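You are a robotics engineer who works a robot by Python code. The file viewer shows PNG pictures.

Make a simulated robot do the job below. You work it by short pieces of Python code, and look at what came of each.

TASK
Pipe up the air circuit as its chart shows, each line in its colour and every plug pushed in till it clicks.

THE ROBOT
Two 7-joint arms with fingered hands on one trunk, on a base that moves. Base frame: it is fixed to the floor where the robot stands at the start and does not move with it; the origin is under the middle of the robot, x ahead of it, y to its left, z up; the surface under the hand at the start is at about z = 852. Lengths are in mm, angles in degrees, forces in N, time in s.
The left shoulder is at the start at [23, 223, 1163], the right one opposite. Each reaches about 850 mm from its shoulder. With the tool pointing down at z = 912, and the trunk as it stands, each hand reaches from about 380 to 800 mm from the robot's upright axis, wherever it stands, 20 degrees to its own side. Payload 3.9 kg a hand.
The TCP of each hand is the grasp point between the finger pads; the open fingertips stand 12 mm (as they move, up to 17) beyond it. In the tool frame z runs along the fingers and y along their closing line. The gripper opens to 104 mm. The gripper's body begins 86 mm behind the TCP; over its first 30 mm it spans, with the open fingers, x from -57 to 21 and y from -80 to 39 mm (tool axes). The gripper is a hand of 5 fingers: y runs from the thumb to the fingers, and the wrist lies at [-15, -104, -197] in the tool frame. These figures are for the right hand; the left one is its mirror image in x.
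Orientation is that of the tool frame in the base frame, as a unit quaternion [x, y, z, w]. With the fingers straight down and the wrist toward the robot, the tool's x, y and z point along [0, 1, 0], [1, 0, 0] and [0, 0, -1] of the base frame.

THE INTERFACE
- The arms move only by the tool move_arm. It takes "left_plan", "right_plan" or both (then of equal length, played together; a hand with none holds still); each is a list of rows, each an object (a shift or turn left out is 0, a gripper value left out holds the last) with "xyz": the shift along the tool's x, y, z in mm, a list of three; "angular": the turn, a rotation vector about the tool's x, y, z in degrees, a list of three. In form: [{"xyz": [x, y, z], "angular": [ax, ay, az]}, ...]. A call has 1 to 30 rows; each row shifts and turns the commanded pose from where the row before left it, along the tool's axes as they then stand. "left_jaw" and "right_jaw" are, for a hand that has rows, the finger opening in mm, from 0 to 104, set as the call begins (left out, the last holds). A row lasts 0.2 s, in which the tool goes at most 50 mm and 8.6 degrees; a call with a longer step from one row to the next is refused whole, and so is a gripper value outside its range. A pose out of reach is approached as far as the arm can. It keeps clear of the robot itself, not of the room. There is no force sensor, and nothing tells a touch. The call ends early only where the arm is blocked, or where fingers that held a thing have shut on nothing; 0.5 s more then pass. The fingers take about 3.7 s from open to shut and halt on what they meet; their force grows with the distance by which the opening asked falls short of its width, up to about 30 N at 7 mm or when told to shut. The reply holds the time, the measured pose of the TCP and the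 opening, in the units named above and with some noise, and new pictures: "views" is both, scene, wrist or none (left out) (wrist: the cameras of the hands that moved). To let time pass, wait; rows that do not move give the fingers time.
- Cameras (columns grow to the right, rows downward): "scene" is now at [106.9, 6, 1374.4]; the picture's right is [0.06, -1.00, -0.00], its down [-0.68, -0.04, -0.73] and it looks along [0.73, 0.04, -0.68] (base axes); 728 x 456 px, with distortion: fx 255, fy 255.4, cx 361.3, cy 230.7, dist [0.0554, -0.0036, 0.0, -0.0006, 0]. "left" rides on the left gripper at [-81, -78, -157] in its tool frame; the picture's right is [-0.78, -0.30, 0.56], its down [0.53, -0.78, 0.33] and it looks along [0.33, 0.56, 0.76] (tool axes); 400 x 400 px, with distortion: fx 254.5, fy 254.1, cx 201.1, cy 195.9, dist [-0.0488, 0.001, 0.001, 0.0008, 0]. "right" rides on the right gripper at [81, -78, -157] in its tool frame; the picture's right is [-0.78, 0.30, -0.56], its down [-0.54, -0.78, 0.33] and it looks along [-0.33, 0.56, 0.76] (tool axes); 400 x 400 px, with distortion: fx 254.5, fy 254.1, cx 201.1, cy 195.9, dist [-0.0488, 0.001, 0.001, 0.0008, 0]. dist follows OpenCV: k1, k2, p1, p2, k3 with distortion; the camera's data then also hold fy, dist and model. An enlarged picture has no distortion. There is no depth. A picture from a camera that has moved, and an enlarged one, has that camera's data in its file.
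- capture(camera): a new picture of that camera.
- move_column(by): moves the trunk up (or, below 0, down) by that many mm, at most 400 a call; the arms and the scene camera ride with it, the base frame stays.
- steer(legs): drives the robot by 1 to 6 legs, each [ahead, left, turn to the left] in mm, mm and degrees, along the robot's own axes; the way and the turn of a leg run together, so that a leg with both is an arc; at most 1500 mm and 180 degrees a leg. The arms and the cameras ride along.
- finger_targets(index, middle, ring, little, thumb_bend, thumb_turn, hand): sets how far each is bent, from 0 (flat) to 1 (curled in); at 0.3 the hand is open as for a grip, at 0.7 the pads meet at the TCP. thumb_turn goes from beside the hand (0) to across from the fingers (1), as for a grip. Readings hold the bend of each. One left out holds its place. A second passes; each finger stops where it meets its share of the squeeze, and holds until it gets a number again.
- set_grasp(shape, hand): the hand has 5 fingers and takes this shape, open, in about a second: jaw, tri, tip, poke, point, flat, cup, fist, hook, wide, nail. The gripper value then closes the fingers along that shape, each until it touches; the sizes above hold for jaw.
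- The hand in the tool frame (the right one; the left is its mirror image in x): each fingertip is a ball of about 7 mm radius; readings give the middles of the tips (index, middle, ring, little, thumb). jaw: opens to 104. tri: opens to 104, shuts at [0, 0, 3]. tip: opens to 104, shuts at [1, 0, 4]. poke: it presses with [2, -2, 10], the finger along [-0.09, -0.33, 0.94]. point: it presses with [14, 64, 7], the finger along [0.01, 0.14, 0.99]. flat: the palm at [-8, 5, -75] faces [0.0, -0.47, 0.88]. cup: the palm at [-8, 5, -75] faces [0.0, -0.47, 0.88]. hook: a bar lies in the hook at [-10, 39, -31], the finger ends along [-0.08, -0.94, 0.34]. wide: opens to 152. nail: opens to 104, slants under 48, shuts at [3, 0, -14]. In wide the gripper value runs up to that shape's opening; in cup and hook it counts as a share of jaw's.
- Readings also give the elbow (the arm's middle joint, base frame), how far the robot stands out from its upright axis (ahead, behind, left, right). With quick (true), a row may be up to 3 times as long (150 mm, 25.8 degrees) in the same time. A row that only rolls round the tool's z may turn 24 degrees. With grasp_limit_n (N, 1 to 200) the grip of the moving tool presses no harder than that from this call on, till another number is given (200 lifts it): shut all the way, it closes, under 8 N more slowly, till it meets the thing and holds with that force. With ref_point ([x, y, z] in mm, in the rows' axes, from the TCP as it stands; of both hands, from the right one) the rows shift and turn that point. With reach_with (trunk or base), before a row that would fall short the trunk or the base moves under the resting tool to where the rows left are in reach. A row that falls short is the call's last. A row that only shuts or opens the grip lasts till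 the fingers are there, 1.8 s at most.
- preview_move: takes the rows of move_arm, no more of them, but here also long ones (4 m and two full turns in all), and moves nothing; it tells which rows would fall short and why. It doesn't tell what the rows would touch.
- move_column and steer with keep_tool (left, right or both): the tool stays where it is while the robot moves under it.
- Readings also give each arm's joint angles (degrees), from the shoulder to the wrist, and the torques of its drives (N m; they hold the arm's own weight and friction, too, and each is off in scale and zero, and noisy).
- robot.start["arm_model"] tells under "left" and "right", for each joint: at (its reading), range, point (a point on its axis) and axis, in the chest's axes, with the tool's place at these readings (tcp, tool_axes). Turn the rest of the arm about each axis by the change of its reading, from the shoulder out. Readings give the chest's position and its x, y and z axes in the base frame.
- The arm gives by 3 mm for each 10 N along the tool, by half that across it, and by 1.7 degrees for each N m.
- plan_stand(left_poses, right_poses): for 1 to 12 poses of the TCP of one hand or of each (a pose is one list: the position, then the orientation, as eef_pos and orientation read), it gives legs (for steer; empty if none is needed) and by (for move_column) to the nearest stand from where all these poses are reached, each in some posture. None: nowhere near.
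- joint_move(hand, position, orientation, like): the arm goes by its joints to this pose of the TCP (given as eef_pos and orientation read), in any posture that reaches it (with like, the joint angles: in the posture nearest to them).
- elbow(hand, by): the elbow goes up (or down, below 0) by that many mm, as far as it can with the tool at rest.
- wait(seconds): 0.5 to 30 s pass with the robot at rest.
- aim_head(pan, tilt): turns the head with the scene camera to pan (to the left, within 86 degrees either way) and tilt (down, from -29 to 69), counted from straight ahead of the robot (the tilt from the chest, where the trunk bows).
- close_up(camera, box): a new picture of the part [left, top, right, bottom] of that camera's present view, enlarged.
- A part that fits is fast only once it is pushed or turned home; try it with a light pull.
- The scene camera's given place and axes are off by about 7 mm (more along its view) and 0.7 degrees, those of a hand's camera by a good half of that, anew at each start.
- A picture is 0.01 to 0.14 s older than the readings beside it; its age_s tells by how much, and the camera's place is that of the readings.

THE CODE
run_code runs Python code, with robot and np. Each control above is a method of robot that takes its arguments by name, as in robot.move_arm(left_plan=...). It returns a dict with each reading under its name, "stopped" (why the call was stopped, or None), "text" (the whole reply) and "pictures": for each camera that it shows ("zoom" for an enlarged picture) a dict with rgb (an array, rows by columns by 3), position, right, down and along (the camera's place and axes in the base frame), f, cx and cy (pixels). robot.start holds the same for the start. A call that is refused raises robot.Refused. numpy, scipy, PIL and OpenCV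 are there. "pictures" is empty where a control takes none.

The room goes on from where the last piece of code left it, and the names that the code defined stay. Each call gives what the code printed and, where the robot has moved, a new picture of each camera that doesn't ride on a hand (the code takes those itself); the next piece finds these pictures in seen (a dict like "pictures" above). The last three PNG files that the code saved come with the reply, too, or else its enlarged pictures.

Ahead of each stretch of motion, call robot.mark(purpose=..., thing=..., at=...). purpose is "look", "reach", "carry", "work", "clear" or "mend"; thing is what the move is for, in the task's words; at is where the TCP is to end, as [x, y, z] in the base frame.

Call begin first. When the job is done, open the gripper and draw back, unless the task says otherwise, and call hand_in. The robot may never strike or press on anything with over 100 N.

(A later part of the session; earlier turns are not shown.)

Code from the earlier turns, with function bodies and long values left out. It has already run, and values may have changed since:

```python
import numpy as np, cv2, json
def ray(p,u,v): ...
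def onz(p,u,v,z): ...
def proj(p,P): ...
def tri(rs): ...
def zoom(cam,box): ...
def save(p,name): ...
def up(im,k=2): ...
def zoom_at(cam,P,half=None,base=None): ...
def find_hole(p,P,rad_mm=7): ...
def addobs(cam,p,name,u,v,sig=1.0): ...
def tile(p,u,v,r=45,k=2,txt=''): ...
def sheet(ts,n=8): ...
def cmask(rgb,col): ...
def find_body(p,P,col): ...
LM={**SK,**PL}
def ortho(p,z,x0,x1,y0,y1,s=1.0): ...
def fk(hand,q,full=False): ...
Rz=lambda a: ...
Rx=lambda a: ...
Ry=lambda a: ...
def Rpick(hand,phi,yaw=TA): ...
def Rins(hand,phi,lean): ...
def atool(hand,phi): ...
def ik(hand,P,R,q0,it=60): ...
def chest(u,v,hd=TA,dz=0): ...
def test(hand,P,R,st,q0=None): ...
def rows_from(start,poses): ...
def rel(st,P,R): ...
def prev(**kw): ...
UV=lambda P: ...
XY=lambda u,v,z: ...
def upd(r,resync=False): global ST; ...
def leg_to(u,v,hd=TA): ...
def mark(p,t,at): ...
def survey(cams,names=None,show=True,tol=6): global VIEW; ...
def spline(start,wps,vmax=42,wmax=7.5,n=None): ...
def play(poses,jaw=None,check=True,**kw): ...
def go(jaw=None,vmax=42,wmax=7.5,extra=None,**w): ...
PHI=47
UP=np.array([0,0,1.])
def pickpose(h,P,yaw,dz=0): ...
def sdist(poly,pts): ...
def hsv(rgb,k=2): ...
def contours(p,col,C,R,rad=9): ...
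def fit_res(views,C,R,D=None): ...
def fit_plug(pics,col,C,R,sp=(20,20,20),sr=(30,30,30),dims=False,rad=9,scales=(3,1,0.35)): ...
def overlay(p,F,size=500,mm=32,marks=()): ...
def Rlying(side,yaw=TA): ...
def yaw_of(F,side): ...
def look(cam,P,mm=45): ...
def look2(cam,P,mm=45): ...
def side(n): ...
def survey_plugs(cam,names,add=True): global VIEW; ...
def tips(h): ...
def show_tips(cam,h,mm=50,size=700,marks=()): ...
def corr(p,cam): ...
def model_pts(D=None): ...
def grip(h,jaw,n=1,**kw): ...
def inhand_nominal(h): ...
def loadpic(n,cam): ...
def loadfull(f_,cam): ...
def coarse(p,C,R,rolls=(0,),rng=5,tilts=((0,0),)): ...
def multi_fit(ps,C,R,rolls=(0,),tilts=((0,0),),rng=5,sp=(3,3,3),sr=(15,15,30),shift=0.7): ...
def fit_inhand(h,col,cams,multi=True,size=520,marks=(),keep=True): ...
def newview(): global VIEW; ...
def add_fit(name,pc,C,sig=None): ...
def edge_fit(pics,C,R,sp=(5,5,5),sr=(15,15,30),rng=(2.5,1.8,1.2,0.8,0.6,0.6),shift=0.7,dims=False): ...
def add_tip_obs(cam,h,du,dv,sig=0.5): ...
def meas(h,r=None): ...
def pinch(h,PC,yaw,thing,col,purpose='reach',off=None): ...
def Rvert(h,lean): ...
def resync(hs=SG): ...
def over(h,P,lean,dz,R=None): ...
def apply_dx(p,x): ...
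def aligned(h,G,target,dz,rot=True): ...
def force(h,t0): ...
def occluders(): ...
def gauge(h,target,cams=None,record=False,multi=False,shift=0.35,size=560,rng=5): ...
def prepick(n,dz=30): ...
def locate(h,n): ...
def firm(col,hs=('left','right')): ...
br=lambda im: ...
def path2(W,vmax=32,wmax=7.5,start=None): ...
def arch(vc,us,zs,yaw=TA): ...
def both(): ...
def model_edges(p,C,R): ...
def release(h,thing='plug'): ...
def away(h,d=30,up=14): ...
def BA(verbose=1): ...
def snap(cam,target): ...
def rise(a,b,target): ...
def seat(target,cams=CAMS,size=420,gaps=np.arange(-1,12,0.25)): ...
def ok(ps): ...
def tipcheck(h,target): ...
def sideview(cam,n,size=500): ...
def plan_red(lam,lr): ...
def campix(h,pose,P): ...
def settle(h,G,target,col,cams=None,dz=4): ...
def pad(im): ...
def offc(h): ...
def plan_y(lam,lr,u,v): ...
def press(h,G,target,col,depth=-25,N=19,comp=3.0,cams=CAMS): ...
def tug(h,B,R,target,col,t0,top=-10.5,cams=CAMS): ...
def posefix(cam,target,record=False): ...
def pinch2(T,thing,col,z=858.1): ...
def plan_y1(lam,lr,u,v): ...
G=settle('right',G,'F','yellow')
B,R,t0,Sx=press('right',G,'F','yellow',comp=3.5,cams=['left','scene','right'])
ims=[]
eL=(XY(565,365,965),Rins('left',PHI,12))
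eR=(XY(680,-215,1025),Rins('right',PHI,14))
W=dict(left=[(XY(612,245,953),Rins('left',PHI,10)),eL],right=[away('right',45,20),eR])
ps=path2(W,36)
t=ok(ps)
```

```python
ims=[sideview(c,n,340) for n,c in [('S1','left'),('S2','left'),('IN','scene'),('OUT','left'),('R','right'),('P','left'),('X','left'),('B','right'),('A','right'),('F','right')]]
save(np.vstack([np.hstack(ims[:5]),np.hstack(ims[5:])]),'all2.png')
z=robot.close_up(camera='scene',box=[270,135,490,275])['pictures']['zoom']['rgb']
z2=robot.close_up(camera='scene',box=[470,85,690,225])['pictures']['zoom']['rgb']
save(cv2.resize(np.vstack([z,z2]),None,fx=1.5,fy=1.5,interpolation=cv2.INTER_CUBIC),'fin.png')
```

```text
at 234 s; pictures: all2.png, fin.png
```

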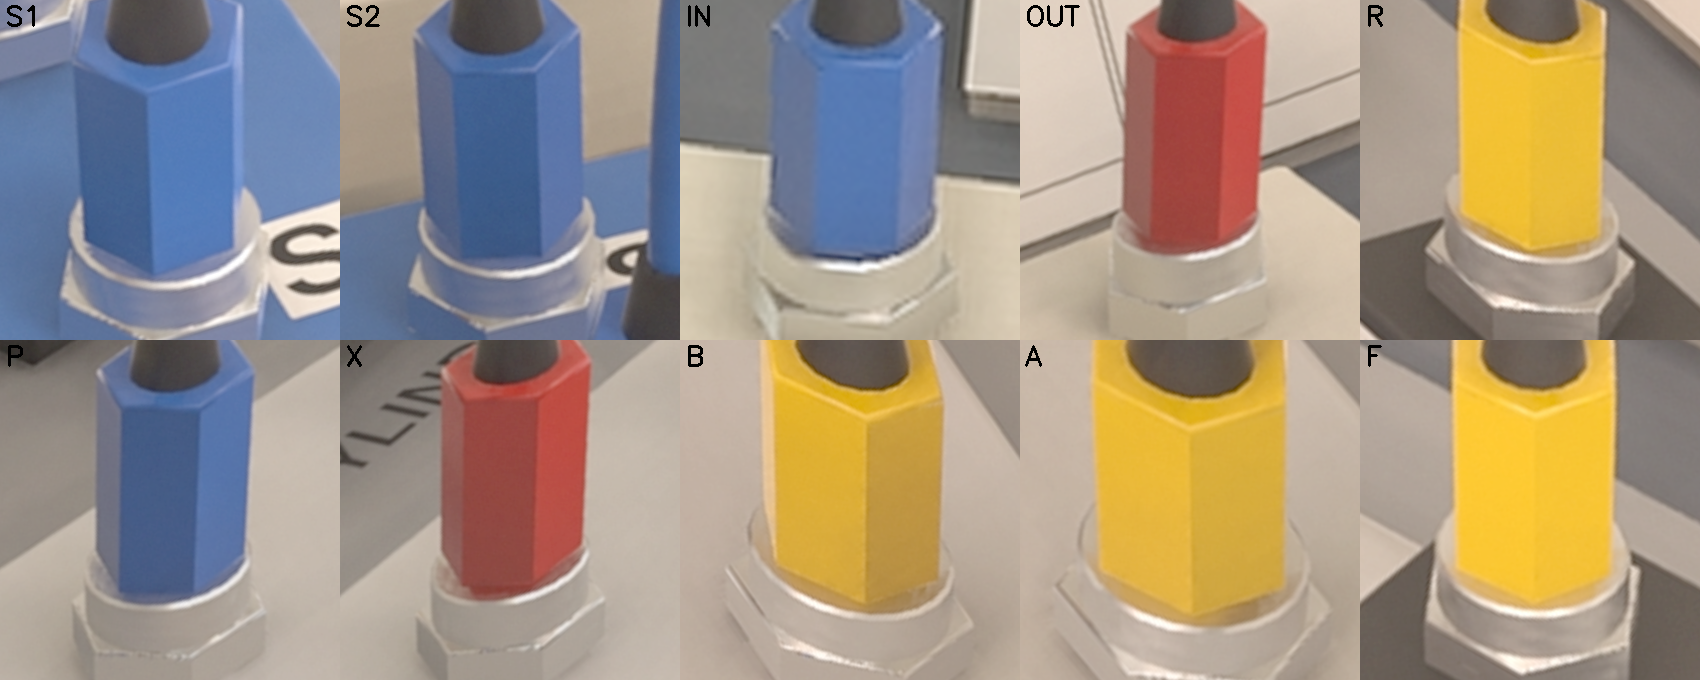

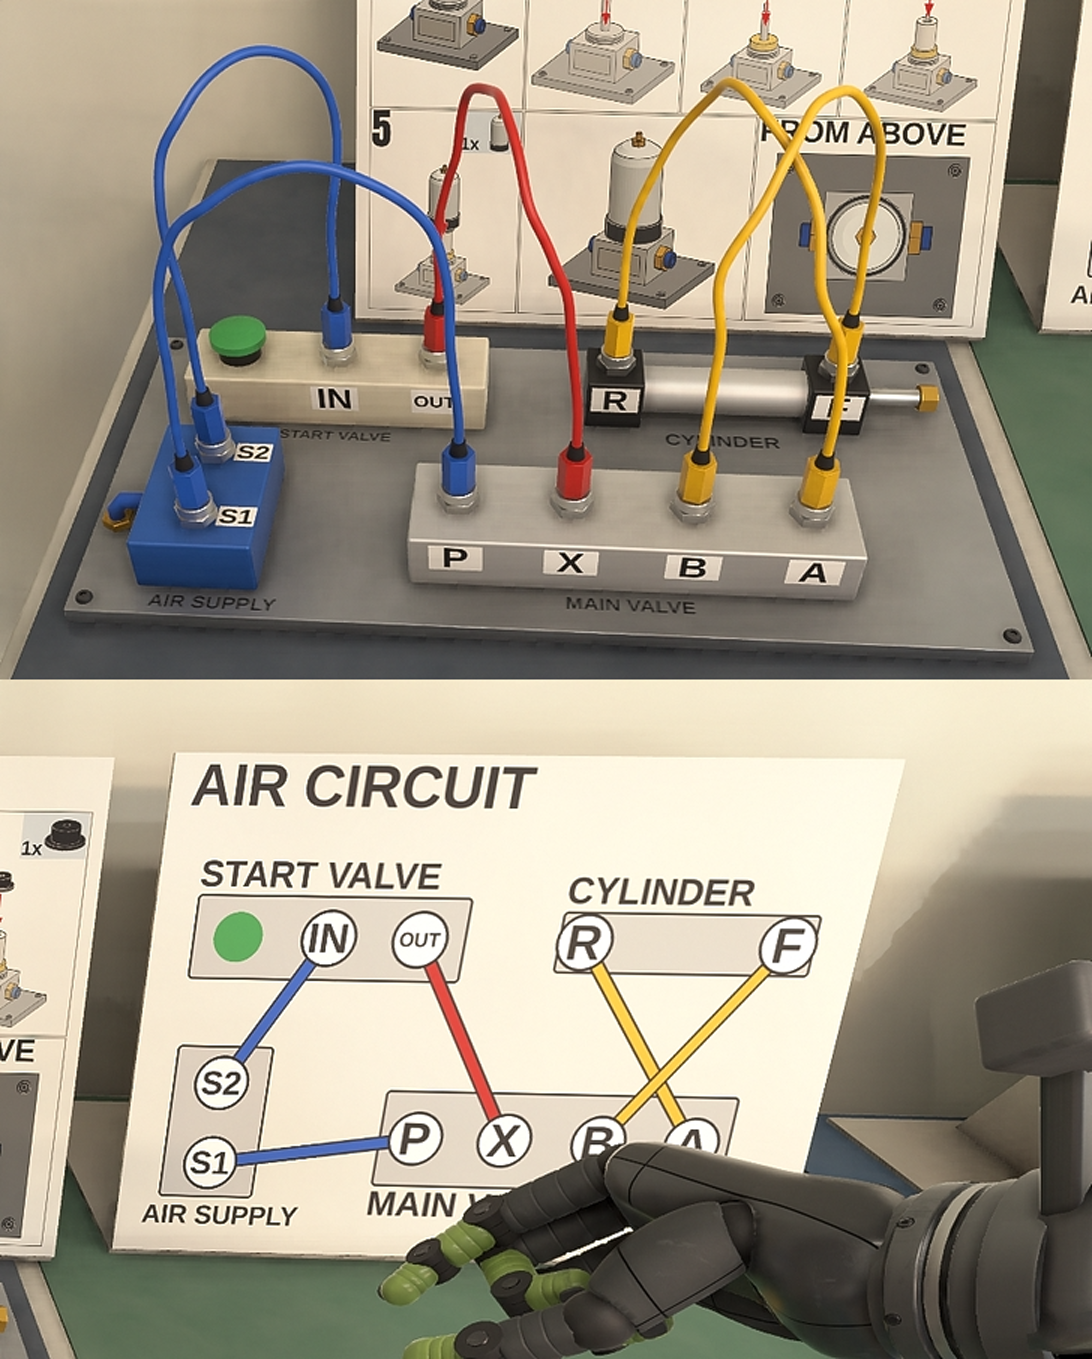

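```python
def avgview(c,n,k=6):
    return np.mean([sideview(c,n,900).astype(np.float32) for _ in range(k)],0).astype(np.uint8)[400:880,200:740]
save(np.vstack([np.hstack([avgview(c,n) for n in ['P','X','OUT']]) for c in ['left','scene']]),'x.png')
```

```text
at 234 s; pictures: x.png
```

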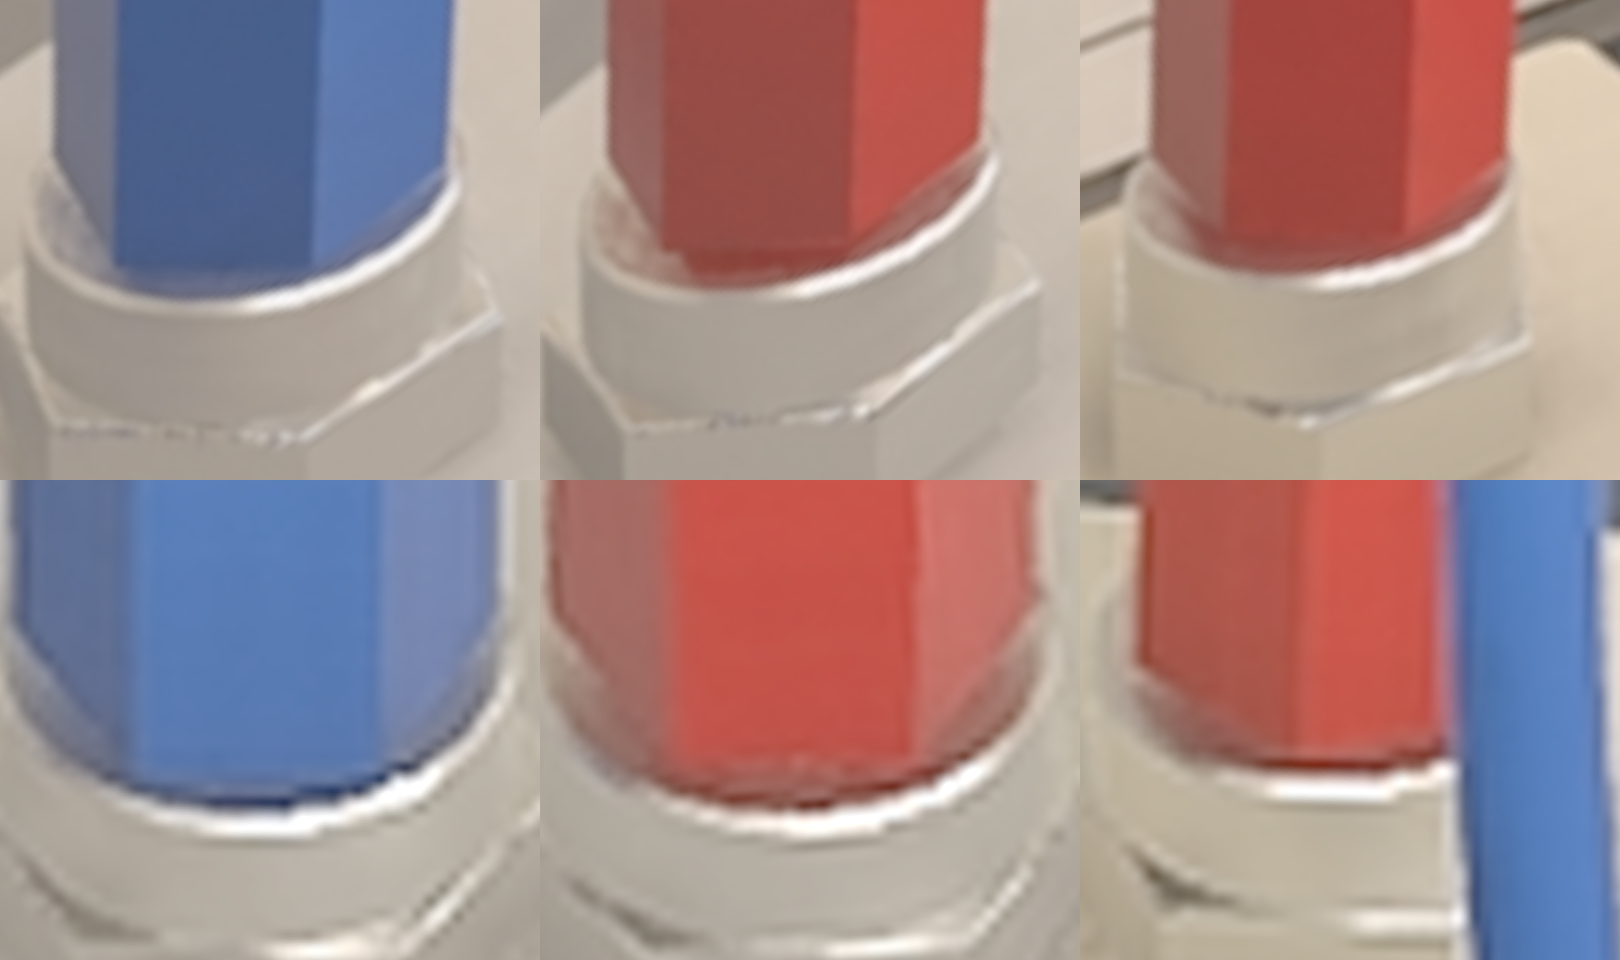

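Request:
hand_in()

```text
Handed in.
```

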